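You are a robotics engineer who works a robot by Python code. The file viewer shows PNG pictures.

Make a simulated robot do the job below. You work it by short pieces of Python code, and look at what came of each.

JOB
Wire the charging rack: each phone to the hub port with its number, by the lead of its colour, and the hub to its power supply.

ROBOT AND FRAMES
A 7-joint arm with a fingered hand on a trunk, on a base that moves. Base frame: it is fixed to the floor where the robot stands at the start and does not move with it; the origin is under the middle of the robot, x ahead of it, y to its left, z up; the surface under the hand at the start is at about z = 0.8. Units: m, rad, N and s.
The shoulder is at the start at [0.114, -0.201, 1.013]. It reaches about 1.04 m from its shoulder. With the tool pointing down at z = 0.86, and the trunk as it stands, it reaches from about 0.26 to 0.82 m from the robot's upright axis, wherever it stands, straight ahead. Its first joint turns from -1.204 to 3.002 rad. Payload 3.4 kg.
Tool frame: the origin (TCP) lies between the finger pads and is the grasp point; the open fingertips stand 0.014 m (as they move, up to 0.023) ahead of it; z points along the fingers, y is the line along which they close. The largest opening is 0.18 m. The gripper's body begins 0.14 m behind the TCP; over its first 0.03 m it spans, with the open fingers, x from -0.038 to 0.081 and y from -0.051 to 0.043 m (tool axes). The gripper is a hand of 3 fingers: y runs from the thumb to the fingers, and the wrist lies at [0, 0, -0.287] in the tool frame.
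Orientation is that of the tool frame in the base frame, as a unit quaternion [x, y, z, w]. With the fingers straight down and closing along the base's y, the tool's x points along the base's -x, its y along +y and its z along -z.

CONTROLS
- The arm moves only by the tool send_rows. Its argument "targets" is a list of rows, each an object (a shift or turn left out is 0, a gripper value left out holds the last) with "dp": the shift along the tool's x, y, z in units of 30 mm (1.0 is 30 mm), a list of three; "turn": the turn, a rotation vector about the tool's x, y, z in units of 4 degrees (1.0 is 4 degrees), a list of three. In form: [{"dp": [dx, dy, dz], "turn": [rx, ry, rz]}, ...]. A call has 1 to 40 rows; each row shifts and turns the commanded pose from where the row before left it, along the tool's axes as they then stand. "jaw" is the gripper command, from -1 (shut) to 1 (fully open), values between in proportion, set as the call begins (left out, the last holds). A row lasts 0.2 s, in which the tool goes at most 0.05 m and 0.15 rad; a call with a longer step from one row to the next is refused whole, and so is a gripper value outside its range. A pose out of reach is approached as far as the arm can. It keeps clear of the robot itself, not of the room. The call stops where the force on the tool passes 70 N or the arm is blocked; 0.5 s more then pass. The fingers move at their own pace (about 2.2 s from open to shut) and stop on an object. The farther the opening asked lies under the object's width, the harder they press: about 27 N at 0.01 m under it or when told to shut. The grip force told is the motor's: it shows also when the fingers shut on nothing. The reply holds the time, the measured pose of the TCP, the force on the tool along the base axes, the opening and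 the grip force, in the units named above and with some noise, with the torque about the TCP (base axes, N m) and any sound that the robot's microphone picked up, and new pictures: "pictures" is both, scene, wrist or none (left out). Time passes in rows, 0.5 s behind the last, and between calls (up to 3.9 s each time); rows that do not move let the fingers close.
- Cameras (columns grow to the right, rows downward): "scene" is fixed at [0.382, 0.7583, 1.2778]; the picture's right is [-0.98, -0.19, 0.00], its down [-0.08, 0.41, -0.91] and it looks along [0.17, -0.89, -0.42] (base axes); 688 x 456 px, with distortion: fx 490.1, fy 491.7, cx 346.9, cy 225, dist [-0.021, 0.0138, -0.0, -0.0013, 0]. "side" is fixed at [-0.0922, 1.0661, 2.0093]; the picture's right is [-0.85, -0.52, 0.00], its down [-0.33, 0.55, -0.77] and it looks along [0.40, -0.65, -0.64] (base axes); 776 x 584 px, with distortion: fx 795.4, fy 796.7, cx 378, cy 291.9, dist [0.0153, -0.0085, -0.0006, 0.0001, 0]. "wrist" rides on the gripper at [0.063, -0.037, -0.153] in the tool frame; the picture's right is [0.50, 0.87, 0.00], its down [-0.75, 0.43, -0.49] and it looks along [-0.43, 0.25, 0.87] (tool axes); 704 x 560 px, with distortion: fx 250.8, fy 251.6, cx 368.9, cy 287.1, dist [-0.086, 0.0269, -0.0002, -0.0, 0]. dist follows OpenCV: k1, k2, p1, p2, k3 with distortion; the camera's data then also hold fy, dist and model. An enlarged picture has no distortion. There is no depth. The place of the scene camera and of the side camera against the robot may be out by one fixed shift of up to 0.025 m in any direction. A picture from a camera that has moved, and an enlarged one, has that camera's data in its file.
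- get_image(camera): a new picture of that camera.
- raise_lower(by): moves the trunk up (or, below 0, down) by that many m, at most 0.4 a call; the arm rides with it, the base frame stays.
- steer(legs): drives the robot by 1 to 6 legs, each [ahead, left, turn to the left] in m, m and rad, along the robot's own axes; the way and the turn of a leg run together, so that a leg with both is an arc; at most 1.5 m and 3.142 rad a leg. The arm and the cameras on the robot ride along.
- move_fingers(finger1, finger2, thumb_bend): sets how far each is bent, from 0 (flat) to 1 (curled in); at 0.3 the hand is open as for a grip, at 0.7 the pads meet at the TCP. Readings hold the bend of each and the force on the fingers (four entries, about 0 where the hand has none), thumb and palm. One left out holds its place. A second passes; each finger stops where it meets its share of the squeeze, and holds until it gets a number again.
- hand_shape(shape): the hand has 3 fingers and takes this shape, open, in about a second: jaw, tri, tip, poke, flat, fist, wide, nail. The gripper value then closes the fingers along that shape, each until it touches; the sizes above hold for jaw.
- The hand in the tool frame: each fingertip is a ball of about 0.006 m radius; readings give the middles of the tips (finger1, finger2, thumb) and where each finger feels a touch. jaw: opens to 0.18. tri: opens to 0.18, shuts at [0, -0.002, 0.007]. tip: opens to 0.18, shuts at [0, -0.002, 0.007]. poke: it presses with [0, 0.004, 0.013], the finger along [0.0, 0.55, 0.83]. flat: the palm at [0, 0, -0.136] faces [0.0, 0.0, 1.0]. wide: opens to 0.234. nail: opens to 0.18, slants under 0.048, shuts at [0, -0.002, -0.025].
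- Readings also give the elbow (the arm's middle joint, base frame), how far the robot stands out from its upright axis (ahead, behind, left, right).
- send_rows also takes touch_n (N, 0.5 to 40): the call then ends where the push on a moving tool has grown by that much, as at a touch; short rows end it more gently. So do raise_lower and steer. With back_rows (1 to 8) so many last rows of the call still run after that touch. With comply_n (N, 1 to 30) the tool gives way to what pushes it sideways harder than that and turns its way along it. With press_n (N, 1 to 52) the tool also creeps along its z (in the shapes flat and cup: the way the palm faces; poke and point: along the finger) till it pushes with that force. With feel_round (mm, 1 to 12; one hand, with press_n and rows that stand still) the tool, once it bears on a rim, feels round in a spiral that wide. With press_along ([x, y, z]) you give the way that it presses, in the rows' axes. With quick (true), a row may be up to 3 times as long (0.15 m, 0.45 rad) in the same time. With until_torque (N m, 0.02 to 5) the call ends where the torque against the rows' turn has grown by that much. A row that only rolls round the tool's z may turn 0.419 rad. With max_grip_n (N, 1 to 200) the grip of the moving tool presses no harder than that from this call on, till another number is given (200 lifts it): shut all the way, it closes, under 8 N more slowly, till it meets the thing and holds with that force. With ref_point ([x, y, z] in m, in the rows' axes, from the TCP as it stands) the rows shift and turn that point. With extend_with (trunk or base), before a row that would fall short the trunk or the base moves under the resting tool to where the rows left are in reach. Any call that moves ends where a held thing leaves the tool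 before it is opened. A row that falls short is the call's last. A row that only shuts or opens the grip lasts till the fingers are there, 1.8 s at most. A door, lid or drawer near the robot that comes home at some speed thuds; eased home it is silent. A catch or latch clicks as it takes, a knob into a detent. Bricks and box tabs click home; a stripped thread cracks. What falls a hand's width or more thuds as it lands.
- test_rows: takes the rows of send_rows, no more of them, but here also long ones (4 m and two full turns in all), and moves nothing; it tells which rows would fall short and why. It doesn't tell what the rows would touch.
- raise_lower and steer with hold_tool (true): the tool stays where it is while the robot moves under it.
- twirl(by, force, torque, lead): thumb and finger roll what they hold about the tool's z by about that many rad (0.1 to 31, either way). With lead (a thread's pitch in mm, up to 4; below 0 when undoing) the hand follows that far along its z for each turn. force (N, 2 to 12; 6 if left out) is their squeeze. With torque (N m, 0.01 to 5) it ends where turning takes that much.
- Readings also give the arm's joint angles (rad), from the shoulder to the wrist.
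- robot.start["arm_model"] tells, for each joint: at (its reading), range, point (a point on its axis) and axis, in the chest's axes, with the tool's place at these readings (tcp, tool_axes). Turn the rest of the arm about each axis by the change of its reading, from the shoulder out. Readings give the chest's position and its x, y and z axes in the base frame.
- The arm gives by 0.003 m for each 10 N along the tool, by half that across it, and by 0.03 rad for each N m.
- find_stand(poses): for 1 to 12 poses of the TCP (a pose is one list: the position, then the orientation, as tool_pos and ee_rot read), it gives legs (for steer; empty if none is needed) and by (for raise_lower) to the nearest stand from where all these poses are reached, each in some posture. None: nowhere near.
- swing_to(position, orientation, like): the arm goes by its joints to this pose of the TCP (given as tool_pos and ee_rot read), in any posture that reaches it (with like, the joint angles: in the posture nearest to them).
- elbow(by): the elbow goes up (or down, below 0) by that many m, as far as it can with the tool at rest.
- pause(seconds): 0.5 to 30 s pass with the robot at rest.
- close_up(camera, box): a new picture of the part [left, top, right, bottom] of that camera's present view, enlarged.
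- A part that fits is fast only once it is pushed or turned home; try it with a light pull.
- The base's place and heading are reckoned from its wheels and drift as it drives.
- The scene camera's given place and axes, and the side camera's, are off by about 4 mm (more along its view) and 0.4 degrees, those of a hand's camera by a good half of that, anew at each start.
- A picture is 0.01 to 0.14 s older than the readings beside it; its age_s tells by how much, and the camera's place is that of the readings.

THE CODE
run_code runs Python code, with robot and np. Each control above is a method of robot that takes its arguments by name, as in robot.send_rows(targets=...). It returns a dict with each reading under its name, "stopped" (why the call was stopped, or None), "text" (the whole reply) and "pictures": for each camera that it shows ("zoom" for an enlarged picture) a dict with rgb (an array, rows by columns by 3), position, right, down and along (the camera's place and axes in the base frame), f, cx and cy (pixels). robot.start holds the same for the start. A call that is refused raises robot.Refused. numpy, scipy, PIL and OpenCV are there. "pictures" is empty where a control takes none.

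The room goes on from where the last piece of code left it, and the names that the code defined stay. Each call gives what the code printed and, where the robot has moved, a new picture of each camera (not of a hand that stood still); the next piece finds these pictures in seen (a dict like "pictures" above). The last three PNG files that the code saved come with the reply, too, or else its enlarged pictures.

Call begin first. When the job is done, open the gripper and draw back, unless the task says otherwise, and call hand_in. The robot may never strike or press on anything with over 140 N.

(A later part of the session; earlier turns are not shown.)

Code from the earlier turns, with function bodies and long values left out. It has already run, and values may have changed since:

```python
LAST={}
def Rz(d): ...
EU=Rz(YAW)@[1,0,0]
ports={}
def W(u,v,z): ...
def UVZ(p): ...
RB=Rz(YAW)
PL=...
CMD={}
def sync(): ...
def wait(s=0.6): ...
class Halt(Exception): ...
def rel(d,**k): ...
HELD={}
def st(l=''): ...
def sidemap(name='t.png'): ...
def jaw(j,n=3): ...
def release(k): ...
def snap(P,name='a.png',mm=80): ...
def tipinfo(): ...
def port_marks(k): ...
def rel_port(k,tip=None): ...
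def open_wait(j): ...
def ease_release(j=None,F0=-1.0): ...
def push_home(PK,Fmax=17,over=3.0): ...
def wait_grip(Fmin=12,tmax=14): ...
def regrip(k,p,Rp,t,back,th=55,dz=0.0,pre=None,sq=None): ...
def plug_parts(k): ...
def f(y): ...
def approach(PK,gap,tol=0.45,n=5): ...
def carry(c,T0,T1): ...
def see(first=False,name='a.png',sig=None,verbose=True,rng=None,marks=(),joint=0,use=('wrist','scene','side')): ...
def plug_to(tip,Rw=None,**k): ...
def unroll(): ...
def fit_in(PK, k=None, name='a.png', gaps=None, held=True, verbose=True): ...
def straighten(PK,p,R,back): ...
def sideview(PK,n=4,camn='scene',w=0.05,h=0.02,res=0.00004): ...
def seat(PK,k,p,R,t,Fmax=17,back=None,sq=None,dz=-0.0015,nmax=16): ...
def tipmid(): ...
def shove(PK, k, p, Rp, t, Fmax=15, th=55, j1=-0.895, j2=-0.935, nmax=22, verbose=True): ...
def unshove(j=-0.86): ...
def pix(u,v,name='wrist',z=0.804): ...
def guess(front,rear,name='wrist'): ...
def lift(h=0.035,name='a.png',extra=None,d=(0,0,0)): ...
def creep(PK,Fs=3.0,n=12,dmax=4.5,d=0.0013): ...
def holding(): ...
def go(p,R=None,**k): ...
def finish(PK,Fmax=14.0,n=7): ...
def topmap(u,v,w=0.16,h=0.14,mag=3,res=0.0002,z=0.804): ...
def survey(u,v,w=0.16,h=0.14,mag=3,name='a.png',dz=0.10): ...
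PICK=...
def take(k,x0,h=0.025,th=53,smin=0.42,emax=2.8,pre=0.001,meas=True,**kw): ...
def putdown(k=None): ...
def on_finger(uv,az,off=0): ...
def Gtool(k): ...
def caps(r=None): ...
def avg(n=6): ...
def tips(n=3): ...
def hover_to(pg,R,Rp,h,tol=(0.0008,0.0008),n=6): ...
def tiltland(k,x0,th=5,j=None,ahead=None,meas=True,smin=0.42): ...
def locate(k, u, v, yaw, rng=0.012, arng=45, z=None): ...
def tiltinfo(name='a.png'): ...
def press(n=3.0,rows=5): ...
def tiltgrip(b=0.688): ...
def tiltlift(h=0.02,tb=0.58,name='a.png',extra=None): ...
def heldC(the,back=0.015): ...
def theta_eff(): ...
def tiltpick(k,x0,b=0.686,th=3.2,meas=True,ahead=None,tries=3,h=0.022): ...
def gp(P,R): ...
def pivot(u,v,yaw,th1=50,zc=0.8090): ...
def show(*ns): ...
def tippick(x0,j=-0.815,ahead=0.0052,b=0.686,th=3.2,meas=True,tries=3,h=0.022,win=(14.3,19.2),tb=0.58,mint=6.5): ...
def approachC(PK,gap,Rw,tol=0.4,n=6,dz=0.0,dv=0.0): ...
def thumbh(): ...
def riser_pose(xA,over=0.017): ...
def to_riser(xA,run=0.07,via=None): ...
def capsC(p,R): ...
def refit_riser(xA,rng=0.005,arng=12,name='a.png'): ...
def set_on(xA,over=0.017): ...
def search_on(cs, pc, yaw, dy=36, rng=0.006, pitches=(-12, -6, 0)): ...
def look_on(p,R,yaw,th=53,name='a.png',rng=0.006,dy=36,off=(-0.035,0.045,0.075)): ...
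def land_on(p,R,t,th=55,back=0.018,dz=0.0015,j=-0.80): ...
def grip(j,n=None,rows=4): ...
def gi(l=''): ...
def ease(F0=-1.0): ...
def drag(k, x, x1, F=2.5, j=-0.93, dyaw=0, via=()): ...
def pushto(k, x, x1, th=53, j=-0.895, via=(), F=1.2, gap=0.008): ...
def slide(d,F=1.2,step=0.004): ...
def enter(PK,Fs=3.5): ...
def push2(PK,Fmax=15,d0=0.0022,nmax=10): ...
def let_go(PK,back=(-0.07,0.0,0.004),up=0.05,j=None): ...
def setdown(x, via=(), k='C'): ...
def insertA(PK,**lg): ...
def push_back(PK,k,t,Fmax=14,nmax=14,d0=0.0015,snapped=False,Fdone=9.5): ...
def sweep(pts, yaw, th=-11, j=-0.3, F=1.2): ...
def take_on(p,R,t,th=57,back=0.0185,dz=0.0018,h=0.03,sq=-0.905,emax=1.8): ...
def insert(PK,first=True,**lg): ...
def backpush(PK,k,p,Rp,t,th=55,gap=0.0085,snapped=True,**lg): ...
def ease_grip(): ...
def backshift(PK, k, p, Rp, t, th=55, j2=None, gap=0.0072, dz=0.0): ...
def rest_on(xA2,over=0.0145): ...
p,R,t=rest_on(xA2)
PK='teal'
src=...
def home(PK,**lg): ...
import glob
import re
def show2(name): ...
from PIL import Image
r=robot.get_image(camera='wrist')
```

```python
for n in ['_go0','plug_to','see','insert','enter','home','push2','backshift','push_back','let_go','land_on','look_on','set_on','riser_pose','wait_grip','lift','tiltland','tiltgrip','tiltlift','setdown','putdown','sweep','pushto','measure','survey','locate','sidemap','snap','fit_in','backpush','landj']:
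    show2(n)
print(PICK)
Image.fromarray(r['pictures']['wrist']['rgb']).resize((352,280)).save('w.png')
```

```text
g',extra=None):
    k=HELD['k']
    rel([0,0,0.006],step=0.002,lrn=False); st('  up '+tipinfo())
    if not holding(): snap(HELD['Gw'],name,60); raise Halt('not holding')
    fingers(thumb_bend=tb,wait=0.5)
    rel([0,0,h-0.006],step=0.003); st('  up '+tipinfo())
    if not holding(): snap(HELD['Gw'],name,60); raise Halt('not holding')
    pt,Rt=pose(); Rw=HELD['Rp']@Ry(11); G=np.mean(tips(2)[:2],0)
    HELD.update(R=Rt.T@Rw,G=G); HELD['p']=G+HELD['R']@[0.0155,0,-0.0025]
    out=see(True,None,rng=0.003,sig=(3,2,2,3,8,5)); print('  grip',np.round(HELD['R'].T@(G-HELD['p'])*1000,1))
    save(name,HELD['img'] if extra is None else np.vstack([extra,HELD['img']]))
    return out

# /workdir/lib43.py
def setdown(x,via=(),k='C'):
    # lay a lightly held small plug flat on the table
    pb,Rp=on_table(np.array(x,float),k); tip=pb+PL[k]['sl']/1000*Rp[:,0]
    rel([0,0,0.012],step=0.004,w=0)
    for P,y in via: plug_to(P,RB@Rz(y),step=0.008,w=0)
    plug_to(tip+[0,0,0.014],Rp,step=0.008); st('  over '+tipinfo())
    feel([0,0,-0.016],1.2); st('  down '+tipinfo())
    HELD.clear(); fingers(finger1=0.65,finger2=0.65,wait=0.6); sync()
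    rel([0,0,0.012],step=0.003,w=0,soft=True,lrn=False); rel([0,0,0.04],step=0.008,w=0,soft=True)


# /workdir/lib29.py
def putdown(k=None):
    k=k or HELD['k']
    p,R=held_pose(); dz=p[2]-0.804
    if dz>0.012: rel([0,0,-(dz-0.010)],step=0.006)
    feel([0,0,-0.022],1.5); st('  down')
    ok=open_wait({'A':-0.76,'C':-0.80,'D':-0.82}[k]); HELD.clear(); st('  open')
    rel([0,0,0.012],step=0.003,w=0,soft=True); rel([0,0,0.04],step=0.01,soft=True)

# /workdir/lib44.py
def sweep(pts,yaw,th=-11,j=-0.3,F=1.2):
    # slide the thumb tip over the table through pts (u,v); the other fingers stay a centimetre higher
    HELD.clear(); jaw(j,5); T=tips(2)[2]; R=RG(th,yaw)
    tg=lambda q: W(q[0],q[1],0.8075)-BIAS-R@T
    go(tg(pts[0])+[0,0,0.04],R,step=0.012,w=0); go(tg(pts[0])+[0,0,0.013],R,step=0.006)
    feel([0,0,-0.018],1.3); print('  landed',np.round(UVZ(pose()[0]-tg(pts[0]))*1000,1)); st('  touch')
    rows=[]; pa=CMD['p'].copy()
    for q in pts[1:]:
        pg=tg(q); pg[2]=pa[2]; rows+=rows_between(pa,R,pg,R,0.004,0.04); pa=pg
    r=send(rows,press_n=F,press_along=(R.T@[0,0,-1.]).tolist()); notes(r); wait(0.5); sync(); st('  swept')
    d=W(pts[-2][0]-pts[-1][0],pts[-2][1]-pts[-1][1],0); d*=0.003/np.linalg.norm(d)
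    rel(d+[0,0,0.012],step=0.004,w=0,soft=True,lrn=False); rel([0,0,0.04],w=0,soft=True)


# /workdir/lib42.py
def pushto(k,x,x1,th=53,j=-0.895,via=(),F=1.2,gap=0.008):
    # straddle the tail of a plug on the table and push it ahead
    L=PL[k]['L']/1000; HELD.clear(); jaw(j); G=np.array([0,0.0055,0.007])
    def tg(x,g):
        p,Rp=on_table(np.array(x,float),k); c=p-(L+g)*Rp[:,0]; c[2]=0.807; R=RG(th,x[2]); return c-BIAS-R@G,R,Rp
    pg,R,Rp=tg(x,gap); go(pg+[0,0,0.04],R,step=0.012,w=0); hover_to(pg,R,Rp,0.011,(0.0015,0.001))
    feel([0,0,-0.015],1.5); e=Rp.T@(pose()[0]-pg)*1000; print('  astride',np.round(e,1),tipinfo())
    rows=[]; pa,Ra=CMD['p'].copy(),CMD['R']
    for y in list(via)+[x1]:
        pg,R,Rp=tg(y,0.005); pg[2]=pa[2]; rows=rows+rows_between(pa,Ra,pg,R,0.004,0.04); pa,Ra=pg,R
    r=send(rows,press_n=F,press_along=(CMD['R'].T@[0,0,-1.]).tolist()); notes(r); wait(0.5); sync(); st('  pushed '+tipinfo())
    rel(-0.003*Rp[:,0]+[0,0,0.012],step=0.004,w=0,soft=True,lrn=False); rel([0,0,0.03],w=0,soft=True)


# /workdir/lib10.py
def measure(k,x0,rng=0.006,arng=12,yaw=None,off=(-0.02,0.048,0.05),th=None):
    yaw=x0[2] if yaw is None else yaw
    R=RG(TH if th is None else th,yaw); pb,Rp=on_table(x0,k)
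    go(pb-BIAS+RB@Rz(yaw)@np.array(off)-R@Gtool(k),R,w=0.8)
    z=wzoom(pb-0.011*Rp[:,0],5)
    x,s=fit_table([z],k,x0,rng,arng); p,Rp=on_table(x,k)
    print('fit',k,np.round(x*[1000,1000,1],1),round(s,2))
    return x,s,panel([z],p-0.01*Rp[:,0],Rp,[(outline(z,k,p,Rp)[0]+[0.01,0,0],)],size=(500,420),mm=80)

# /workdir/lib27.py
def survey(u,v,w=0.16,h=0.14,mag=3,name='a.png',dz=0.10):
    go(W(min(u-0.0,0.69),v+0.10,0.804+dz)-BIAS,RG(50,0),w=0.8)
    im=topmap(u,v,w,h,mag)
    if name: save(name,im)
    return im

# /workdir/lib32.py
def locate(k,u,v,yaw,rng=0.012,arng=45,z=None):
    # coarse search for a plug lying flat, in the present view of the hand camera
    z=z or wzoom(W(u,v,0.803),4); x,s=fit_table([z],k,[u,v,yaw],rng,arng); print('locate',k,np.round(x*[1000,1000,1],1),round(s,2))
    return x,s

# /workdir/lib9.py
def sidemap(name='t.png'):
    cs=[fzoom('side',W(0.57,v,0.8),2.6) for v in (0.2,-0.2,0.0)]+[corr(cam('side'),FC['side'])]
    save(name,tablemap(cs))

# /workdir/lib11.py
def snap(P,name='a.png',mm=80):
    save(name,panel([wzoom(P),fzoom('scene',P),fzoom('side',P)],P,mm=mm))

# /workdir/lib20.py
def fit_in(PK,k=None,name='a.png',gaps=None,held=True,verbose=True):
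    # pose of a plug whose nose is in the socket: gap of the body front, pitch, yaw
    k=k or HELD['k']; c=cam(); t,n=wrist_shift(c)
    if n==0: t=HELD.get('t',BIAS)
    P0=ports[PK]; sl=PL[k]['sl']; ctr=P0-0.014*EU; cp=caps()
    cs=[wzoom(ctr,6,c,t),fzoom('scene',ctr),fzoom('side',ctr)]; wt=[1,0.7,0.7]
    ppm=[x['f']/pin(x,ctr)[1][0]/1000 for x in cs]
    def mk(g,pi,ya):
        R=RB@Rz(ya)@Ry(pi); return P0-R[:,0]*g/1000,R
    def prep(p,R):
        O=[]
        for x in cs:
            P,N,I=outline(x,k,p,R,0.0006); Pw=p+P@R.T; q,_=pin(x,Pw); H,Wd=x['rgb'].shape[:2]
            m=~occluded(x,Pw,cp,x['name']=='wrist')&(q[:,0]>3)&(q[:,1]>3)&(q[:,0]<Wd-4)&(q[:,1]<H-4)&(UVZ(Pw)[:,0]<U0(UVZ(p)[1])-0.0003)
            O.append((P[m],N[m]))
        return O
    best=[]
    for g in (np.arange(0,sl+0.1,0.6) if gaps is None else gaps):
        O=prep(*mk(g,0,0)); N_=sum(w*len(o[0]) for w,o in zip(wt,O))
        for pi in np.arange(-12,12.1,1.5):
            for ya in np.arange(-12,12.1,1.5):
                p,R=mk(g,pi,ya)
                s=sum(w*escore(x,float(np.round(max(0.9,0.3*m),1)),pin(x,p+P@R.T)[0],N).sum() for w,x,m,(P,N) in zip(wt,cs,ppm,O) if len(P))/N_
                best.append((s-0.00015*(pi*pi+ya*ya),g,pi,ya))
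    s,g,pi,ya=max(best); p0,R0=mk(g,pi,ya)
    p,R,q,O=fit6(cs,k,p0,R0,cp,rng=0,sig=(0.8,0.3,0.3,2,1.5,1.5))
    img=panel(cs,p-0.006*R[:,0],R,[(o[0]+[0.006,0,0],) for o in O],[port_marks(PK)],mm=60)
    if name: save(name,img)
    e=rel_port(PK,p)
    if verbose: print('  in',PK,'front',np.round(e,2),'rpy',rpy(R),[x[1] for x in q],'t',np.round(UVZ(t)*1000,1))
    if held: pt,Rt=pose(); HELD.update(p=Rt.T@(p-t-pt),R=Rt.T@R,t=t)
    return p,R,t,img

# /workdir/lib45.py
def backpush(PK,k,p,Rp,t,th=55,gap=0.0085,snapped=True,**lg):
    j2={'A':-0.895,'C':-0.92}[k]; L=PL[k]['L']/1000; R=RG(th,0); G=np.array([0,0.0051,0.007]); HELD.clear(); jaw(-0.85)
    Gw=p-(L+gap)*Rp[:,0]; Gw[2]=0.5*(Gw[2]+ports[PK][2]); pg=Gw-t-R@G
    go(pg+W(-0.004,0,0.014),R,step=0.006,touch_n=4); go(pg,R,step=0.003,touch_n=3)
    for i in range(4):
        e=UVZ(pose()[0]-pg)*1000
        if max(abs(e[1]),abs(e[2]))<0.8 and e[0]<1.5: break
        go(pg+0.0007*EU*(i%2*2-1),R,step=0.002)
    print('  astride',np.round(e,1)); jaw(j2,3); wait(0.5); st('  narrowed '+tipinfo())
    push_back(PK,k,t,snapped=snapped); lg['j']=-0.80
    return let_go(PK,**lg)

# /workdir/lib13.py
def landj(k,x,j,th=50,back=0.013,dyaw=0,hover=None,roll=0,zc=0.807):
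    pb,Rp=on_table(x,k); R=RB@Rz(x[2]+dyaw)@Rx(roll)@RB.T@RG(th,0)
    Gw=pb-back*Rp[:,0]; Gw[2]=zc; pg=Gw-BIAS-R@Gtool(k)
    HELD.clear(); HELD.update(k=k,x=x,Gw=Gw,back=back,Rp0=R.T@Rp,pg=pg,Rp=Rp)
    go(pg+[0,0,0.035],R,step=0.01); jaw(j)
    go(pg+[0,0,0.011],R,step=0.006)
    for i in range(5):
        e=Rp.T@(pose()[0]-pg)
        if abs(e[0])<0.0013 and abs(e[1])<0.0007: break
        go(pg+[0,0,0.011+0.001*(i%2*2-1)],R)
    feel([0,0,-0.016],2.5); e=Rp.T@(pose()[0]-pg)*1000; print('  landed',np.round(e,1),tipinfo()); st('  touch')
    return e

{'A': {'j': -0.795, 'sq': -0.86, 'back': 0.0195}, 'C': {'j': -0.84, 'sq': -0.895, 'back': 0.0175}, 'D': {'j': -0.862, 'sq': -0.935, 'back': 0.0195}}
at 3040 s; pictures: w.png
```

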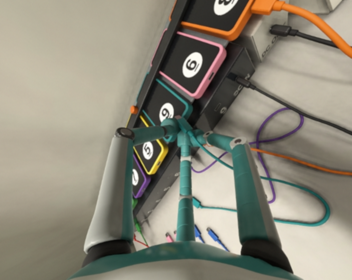

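```python
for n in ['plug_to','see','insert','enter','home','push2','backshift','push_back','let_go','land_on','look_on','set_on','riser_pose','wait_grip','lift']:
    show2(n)
Image.fromarray(r['pictures']['wrist']['rgb']).resize((176,140)).save('w.png')
```

```text
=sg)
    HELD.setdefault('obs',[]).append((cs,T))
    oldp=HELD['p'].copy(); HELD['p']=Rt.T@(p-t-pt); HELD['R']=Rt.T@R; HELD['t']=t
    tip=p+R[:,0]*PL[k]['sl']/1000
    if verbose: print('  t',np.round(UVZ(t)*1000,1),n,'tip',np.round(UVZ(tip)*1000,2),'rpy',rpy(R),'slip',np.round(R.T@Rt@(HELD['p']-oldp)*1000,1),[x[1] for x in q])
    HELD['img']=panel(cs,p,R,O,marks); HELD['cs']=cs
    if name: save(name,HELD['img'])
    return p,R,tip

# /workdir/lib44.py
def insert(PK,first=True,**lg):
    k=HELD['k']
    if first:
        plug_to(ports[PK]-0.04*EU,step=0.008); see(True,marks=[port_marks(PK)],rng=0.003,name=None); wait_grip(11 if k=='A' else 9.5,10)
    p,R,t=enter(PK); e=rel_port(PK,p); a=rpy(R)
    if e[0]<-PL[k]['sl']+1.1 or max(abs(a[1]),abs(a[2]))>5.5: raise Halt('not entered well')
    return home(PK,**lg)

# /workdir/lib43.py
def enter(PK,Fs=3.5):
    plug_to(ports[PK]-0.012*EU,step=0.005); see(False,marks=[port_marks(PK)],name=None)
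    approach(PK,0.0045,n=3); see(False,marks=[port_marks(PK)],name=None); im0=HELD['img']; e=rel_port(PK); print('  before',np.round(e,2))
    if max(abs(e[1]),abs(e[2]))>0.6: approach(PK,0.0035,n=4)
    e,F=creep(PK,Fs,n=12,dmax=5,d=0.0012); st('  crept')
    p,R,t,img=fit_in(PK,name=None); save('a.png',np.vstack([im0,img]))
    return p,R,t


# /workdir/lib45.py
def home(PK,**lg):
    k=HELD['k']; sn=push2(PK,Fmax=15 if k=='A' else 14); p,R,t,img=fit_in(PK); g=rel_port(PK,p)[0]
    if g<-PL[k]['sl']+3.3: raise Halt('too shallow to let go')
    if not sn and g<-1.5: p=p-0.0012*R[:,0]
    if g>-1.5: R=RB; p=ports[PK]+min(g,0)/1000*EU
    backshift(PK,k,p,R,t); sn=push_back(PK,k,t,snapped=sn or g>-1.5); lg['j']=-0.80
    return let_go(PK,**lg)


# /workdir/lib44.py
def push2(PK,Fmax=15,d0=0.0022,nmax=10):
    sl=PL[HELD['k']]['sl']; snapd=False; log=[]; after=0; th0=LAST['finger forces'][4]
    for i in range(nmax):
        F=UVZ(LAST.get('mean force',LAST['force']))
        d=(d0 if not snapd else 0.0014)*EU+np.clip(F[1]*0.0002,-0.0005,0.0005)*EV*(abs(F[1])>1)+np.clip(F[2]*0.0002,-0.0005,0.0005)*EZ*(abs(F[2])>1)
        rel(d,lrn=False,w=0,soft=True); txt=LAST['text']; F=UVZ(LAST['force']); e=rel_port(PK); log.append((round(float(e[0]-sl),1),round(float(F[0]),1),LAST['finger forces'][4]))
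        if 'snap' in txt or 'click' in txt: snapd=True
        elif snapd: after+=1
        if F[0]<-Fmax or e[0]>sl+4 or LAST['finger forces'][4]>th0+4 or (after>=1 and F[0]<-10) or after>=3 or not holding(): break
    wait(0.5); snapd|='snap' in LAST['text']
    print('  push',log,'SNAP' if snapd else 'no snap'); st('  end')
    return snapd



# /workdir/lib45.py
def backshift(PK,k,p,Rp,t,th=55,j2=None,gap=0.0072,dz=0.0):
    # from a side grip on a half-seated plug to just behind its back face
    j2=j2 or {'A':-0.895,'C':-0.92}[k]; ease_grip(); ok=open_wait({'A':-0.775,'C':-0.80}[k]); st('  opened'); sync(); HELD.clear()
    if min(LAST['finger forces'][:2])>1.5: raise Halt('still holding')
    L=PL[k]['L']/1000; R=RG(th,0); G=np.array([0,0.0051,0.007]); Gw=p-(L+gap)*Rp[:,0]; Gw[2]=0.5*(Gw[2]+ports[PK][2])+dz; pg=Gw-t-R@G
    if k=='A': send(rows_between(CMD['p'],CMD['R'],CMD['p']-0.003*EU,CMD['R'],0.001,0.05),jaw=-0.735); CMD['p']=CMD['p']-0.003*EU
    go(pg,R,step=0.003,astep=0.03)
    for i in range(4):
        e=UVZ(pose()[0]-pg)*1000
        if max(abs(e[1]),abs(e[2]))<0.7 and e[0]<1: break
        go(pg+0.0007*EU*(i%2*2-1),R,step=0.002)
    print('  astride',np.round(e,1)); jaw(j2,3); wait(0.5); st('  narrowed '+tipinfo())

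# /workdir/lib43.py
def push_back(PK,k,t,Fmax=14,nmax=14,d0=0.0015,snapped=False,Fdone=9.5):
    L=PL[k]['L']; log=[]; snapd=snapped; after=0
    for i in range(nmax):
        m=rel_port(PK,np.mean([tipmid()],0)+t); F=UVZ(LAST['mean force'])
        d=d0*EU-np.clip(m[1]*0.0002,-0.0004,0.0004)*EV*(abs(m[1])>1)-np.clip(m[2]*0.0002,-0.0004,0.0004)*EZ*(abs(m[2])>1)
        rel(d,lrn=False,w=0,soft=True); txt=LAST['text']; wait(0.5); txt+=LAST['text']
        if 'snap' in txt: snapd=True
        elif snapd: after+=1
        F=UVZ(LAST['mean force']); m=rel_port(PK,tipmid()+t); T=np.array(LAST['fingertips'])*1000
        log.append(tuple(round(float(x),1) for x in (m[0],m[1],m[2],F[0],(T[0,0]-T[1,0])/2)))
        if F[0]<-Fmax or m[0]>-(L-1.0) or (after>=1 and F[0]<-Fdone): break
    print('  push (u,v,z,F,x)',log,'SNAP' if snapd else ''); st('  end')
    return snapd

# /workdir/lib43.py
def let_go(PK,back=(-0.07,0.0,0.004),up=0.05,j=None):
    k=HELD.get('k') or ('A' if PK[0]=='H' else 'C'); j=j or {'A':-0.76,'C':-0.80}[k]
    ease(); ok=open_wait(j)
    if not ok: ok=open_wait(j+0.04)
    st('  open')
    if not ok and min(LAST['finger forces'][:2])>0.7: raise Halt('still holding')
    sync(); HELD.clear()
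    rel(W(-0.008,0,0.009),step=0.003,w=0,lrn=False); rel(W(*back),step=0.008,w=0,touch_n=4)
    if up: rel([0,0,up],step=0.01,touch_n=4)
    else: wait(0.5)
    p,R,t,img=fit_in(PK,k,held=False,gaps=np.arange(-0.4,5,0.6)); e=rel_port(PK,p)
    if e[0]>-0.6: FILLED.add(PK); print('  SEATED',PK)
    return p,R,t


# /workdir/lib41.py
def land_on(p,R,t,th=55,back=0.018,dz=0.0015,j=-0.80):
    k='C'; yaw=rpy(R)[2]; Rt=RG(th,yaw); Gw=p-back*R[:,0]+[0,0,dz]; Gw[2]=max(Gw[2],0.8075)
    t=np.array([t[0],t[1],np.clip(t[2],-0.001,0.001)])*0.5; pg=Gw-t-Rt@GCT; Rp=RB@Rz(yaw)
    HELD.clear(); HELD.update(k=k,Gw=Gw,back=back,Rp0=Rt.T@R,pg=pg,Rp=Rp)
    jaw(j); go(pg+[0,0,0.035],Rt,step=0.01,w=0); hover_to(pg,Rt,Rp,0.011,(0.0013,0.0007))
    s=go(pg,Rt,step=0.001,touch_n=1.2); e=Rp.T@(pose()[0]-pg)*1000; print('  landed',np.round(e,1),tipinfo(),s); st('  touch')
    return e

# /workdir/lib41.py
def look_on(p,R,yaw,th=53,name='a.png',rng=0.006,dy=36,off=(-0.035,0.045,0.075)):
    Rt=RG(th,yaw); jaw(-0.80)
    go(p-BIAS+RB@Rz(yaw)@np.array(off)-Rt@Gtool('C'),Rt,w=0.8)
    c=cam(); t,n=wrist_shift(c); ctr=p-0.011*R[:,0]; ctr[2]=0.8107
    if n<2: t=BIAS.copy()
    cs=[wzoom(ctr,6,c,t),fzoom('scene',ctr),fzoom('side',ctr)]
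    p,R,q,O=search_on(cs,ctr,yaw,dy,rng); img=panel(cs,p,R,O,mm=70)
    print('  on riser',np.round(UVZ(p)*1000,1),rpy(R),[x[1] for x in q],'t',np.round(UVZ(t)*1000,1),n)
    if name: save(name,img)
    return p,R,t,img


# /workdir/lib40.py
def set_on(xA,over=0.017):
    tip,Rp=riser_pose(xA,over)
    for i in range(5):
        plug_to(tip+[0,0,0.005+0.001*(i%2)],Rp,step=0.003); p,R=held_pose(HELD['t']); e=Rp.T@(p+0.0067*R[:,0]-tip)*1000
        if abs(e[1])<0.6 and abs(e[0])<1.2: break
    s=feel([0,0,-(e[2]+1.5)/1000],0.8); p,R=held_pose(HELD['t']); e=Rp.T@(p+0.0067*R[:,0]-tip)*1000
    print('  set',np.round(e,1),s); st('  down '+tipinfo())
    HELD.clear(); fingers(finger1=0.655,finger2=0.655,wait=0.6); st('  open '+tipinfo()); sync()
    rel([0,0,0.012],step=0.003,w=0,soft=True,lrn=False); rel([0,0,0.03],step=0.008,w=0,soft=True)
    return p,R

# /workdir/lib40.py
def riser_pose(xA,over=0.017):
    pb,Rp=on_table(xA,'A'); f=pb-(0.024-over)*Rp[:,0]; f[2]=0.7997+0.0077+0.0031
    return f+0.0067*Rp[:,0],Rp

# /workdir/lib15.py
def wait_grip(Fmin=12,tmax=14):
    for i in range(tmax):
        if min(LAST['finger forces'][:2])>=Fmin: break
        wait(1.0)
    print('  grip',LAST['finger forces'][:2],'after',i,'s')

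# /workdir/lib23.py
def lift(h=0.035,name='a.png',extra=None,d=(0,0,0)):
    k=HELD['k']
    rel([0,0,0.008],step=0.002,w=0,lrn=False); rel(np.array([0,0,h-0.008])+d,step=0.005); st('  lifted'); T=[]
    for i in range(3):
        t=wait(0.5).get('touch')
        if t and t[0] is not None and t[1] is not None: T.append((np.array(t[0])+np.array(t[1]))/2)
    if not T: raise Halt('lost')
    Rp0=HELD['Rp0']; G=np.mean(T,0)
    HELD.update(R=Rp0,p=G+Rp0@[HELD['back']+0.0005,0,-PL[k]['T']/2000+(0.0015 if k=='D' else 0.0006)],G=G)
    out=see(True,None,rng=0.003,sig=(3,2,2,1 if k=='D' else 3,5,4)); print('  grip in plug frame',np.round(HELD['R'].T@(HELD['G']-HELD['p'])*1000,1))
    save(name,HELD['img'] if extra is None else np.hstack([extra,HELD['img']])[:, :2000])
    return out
at 3040 s; pictures: w.png
```

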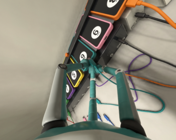

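```python
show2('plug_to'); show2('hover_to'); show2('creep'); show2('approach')
HELD.clear(); sync(); st('now')
rel(W(-0.03,0,0.002),step=0.003,w=0.5,soft=True,lrn=False); st('back')
snap(tipmid(),mm=100)
```

```text
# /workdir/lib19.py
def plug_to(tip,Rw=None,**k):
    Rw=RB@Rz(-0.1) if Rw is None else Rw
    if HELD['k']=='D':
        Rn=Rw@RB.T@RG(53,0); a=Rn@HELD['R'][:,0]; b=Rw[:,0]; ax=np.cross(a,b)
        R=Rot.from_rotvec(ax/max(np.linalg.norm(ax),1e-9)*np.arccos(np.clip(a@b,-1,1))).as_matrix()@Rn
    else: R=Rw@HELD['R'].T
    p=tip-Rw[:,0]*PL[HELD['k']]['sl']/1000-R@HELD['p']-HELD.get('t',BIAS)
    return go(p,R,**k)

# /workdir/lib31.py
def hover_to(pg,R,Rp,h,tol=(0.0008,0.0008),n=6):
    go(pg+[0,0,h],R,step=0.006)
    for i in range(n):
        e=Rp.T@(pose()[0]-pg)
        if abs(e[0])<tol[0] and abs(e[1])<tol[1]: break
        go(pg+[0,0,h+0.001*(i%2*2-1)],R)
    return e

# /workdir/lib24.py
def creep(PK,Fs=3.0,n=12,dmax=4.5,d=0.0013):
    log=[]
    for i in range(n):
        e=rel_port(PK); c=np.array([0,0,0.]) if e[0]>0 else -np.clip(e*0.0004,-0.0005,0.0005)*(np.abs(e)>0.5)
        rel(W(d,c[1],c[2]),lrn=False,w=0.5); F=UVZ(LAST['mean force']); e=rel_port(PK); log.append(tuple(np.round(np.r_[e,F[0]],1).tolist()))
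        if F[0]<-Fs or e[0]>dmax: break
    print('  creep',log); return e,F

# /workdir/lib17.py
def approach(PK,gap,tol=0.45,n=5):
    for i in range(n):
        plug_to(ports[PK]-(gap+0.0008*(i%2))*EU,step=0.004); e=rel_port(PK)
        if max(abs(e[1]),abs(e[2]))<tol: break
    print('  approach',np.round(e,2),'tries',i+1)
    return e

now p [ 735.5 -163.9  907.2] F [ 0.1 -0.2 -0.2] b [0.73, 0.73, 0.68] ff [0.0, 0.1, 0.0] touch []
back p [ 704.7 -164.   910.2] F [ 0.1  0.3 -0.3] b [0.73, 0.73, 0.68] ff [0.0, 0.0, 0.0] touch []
at 3047 s; pictures: scene, wrist, side, a.png
```

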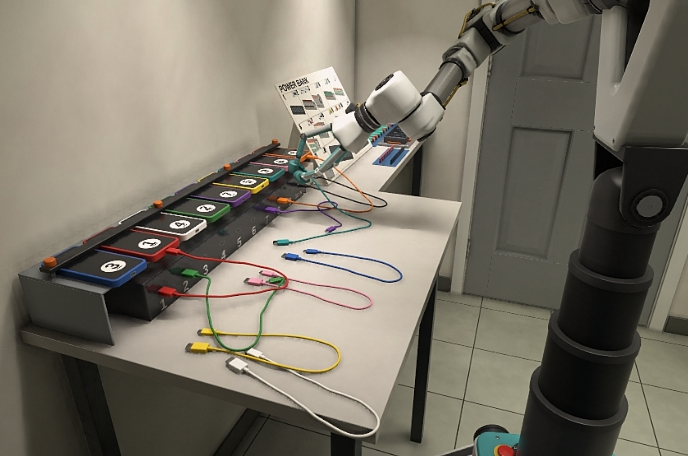

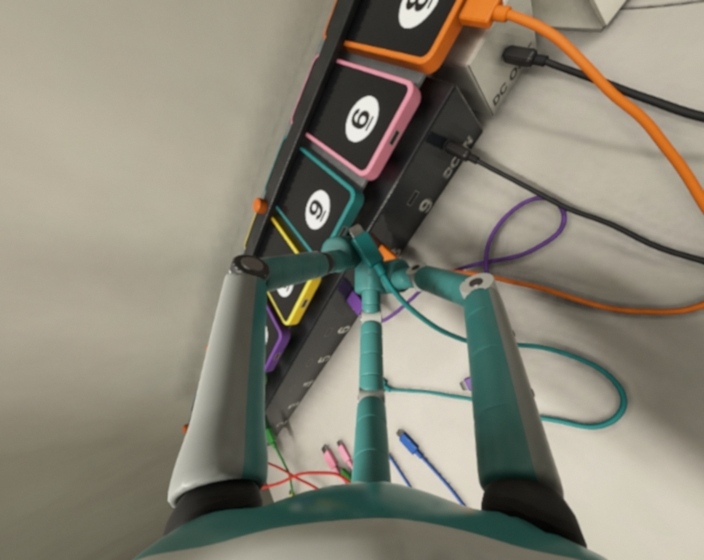

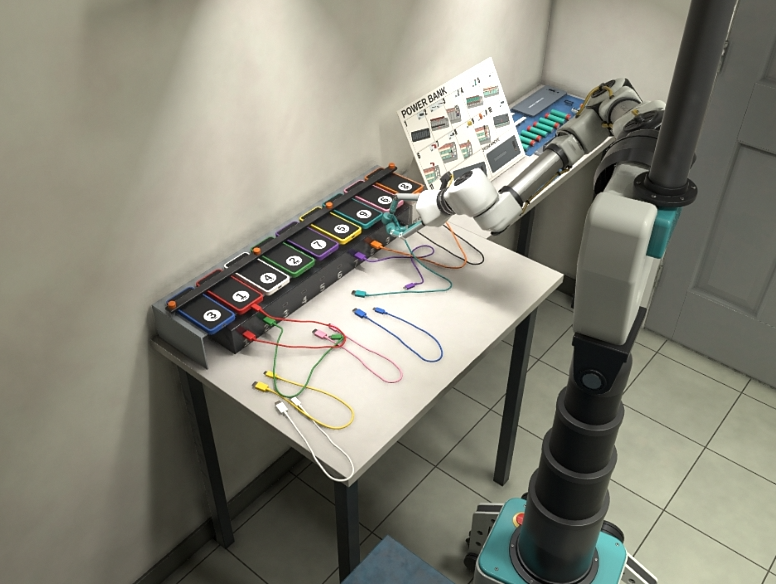

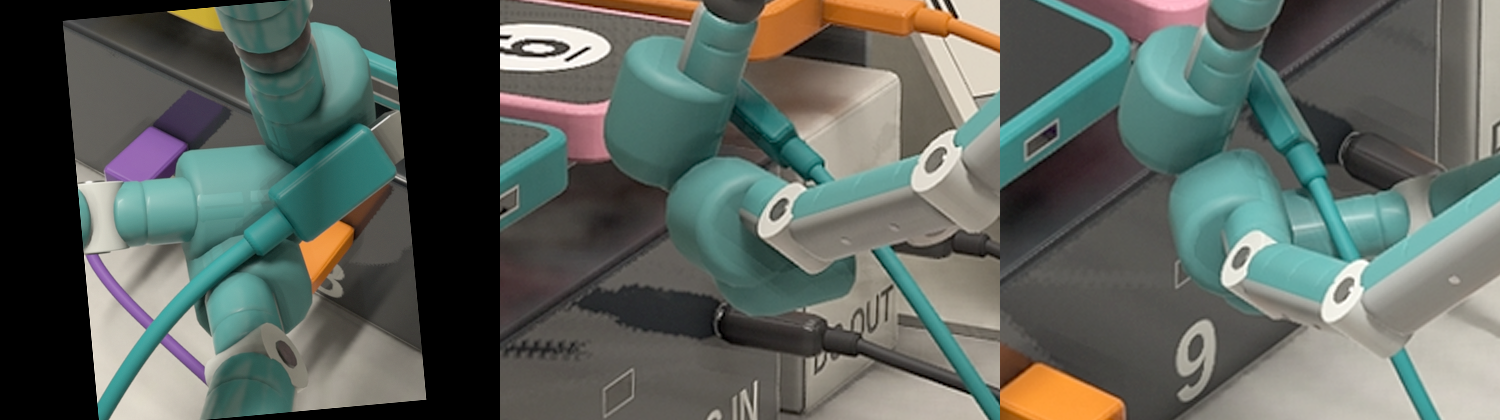

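```python
sidemap('t.png'); print(LAST['fingertips'])
```

```text
[[-0.0076, 0.0112, 0.0018], [0.0032, -0.0008, 0.0034], [0.0002, -0.0111, 0.0076]]
at 3047 s; pictures: t.png
```

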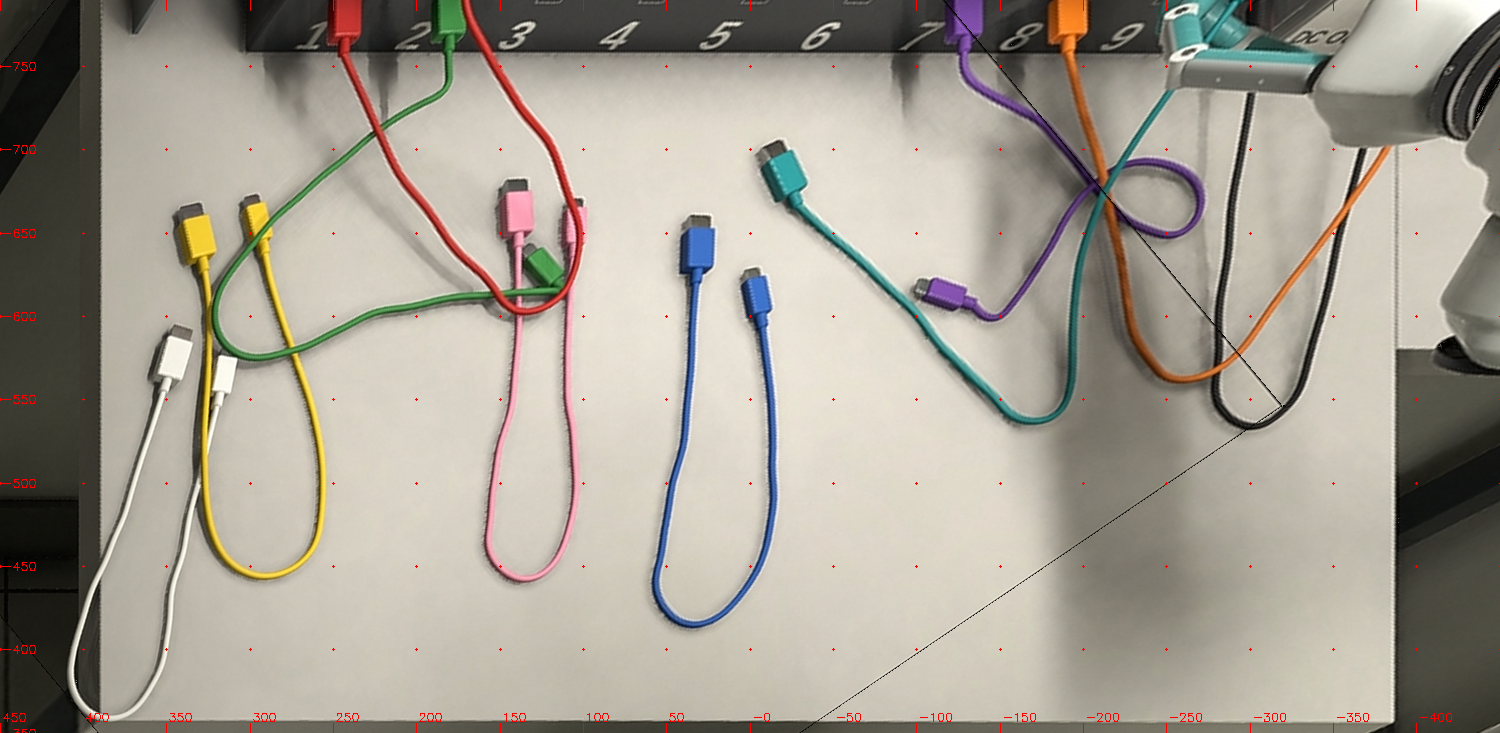

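```python
p0=UVZ(CMD['p'])
go(W(0.690,-0.085,0.905),step=0.005,w=0,soft=True,lrn=False)
go(W(0.690,-0.085,0.83),step=0.005,w=0.5,soft=True,lrn=False,touch_n=3); st('low'); print(tipinfo())
snap(tipmid(),mm=120)
```

```text
low p [688.7 -83.6 829.6] F [ 0.4 -0.  -0.2] b [0.73, 0.73, 0.68] ff [0.1, 0.0, 0.0] touch []
x [-7.6  2.9] h [20.1 27.8]
at 3055 s; pictures: scene, wrist, side, a.png
```

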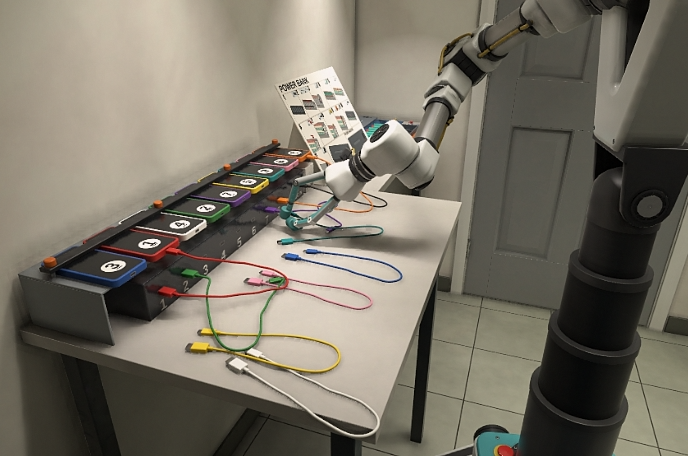

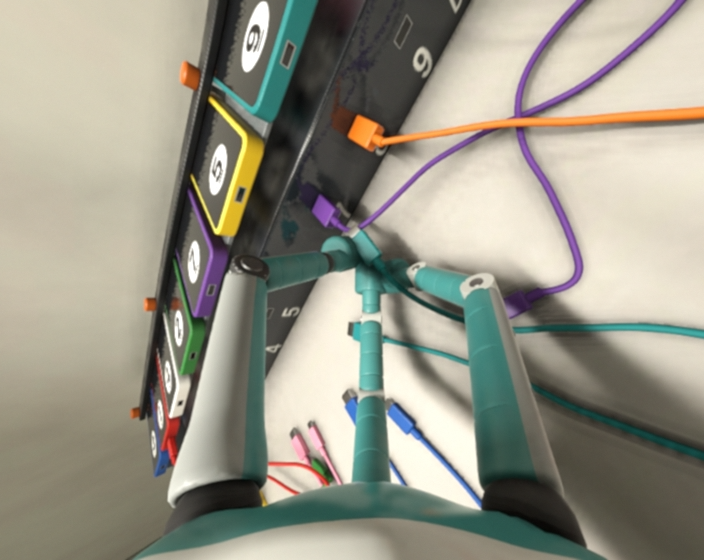

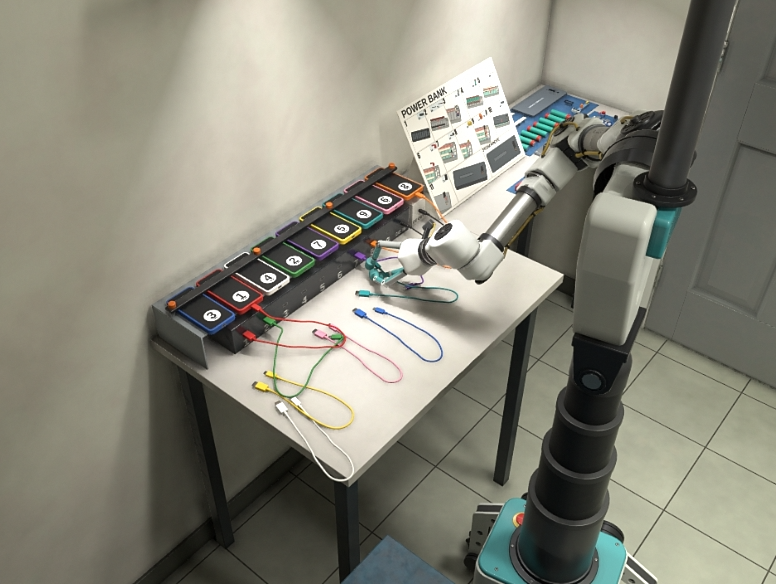

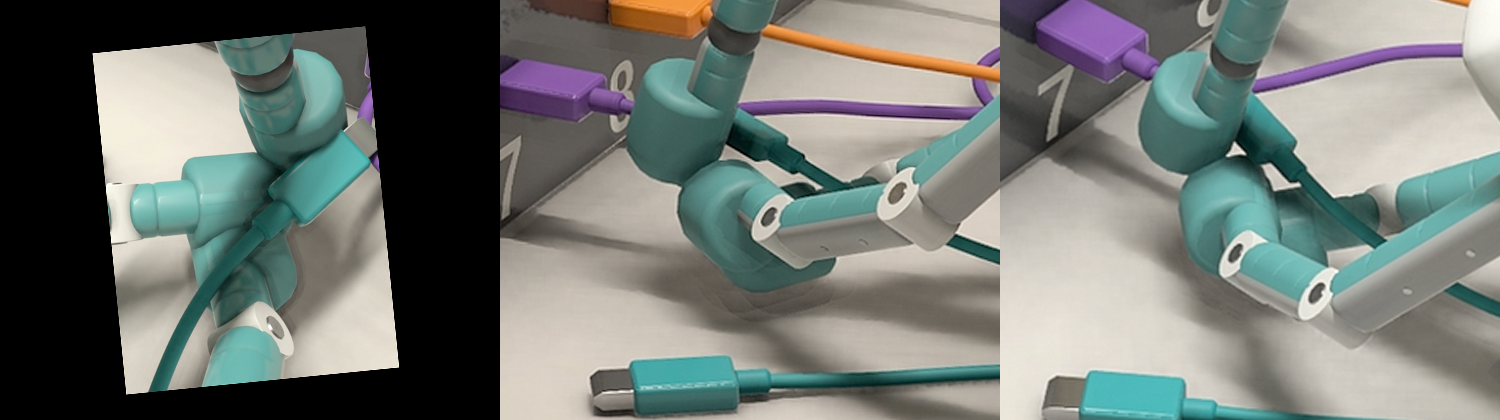

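```python
rel(W(-0.005,0,-0.004),step=0.003,w=0,soft=True,lrn=False,touch_n=3)
jaw(-0.76,4); wait(0.7); st('opened'); print(tipinfo())
snap(tipmid(),mm=120)
```

```text
opened p [684.1 -84.  826.4] F [-0.3  0.1  0.3] b [0.65, 0.65, 0.66] ff [0.0, 0.0, 0.0] touch []
x [ 14.6 -14.5] h [14.8 16.2]
at 3059 s; pictures: scene, wrist, side, a.png
```

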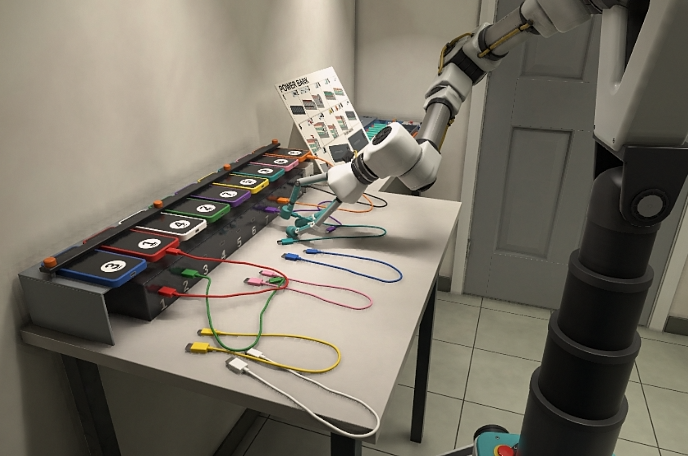

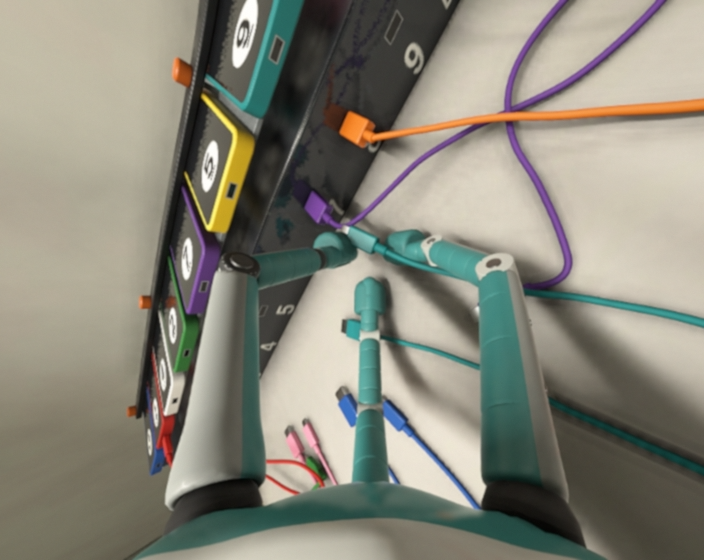

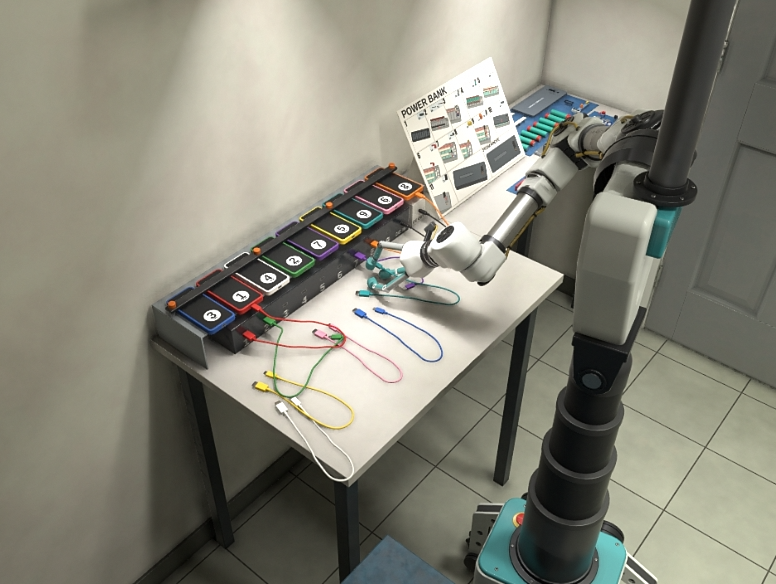

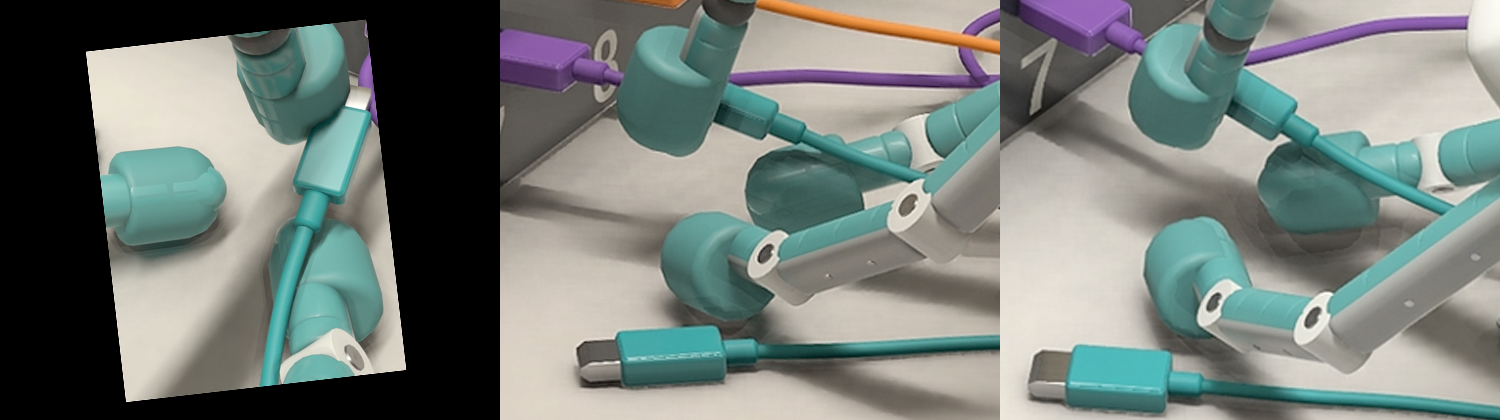

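```python
jaw(-0.6,4); wait(0.7); st('opened'); print(tipinfo())
snap(tipmid(),mm=140)
```

```text
opened p [684.1 -84.  826.4] F [-0.1  0.2 -0. ] b [0.62, 0.62, 0.62] ff [0.0, 0.0, 0.0] touch []
x [ 21.3 -20.9] h [13.9 12.6]
at 3061 s; pictures: scene, wrist, side, a.png
```

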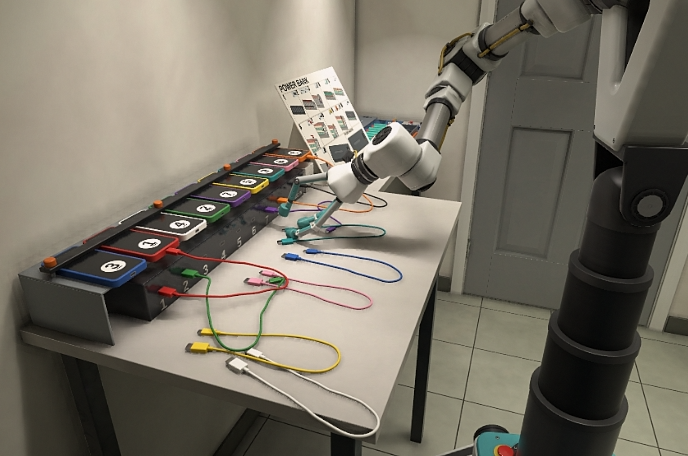

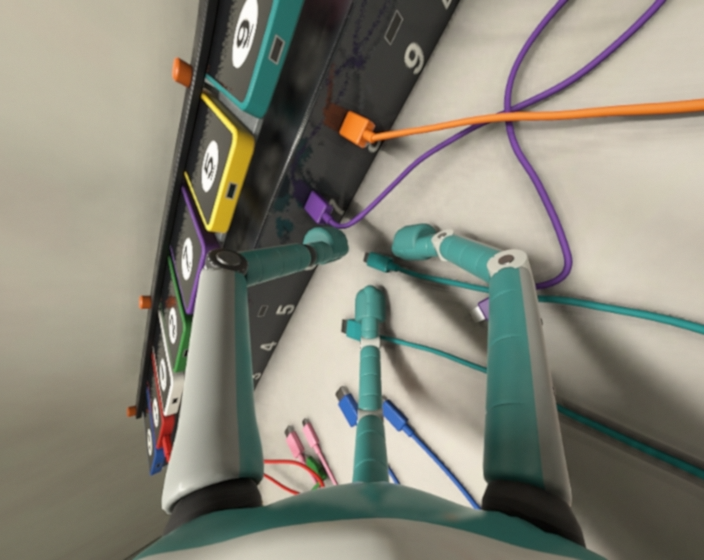

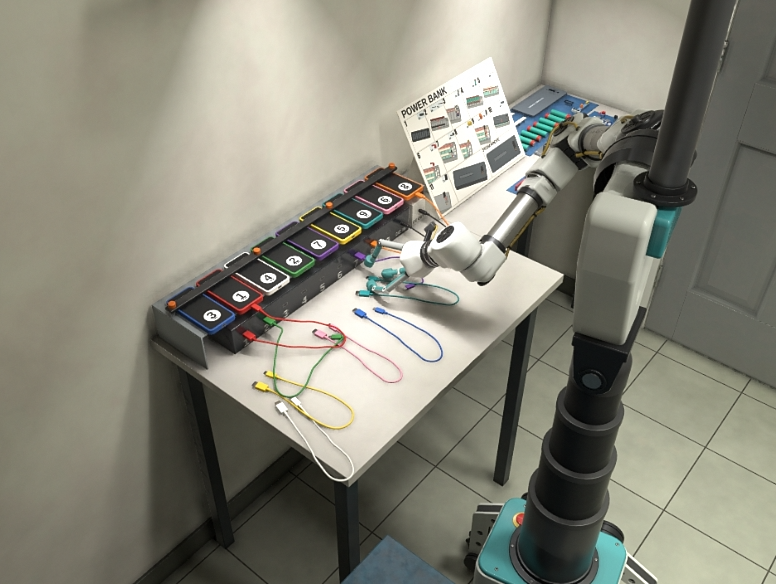

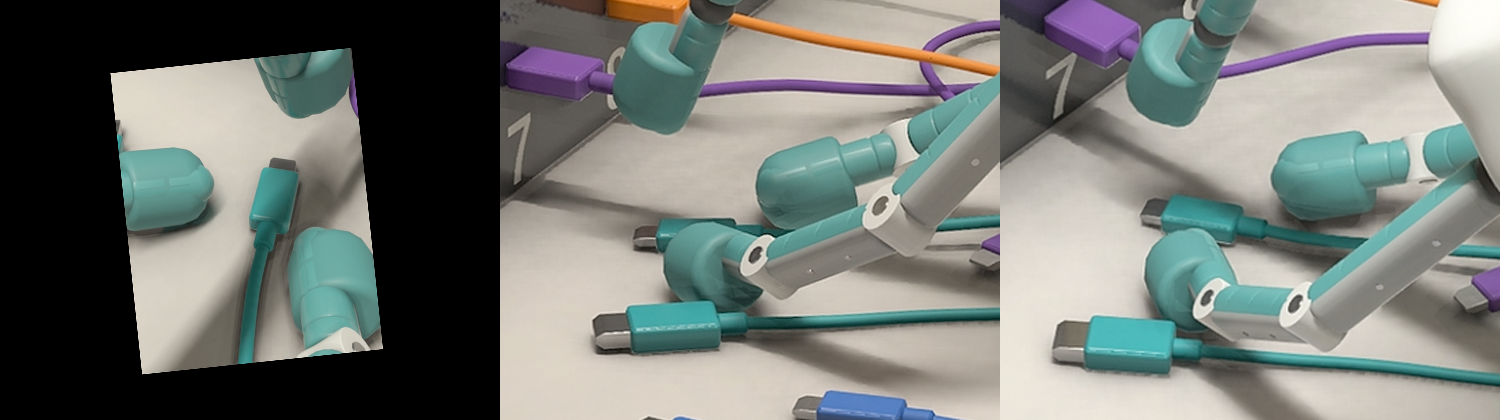

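```python
sync(); rel([0,0,0.04],step=0.006,w=0,soft=True,lrn=False)
im=survey(0.66,-0.08,0.22,0.2,3)
xC,s=locate('C',0.70,-0.082,15,0.015,30); xA,s=locate('A',0.692,-0.015,25,0.012,25)
```

```text
locate C [706.1 -78.2  22.8] 0.55
locate A [685.8 -20.7  32.9] 0.59
at 3066 s; pictures: scene, wrist, side, a.png
```

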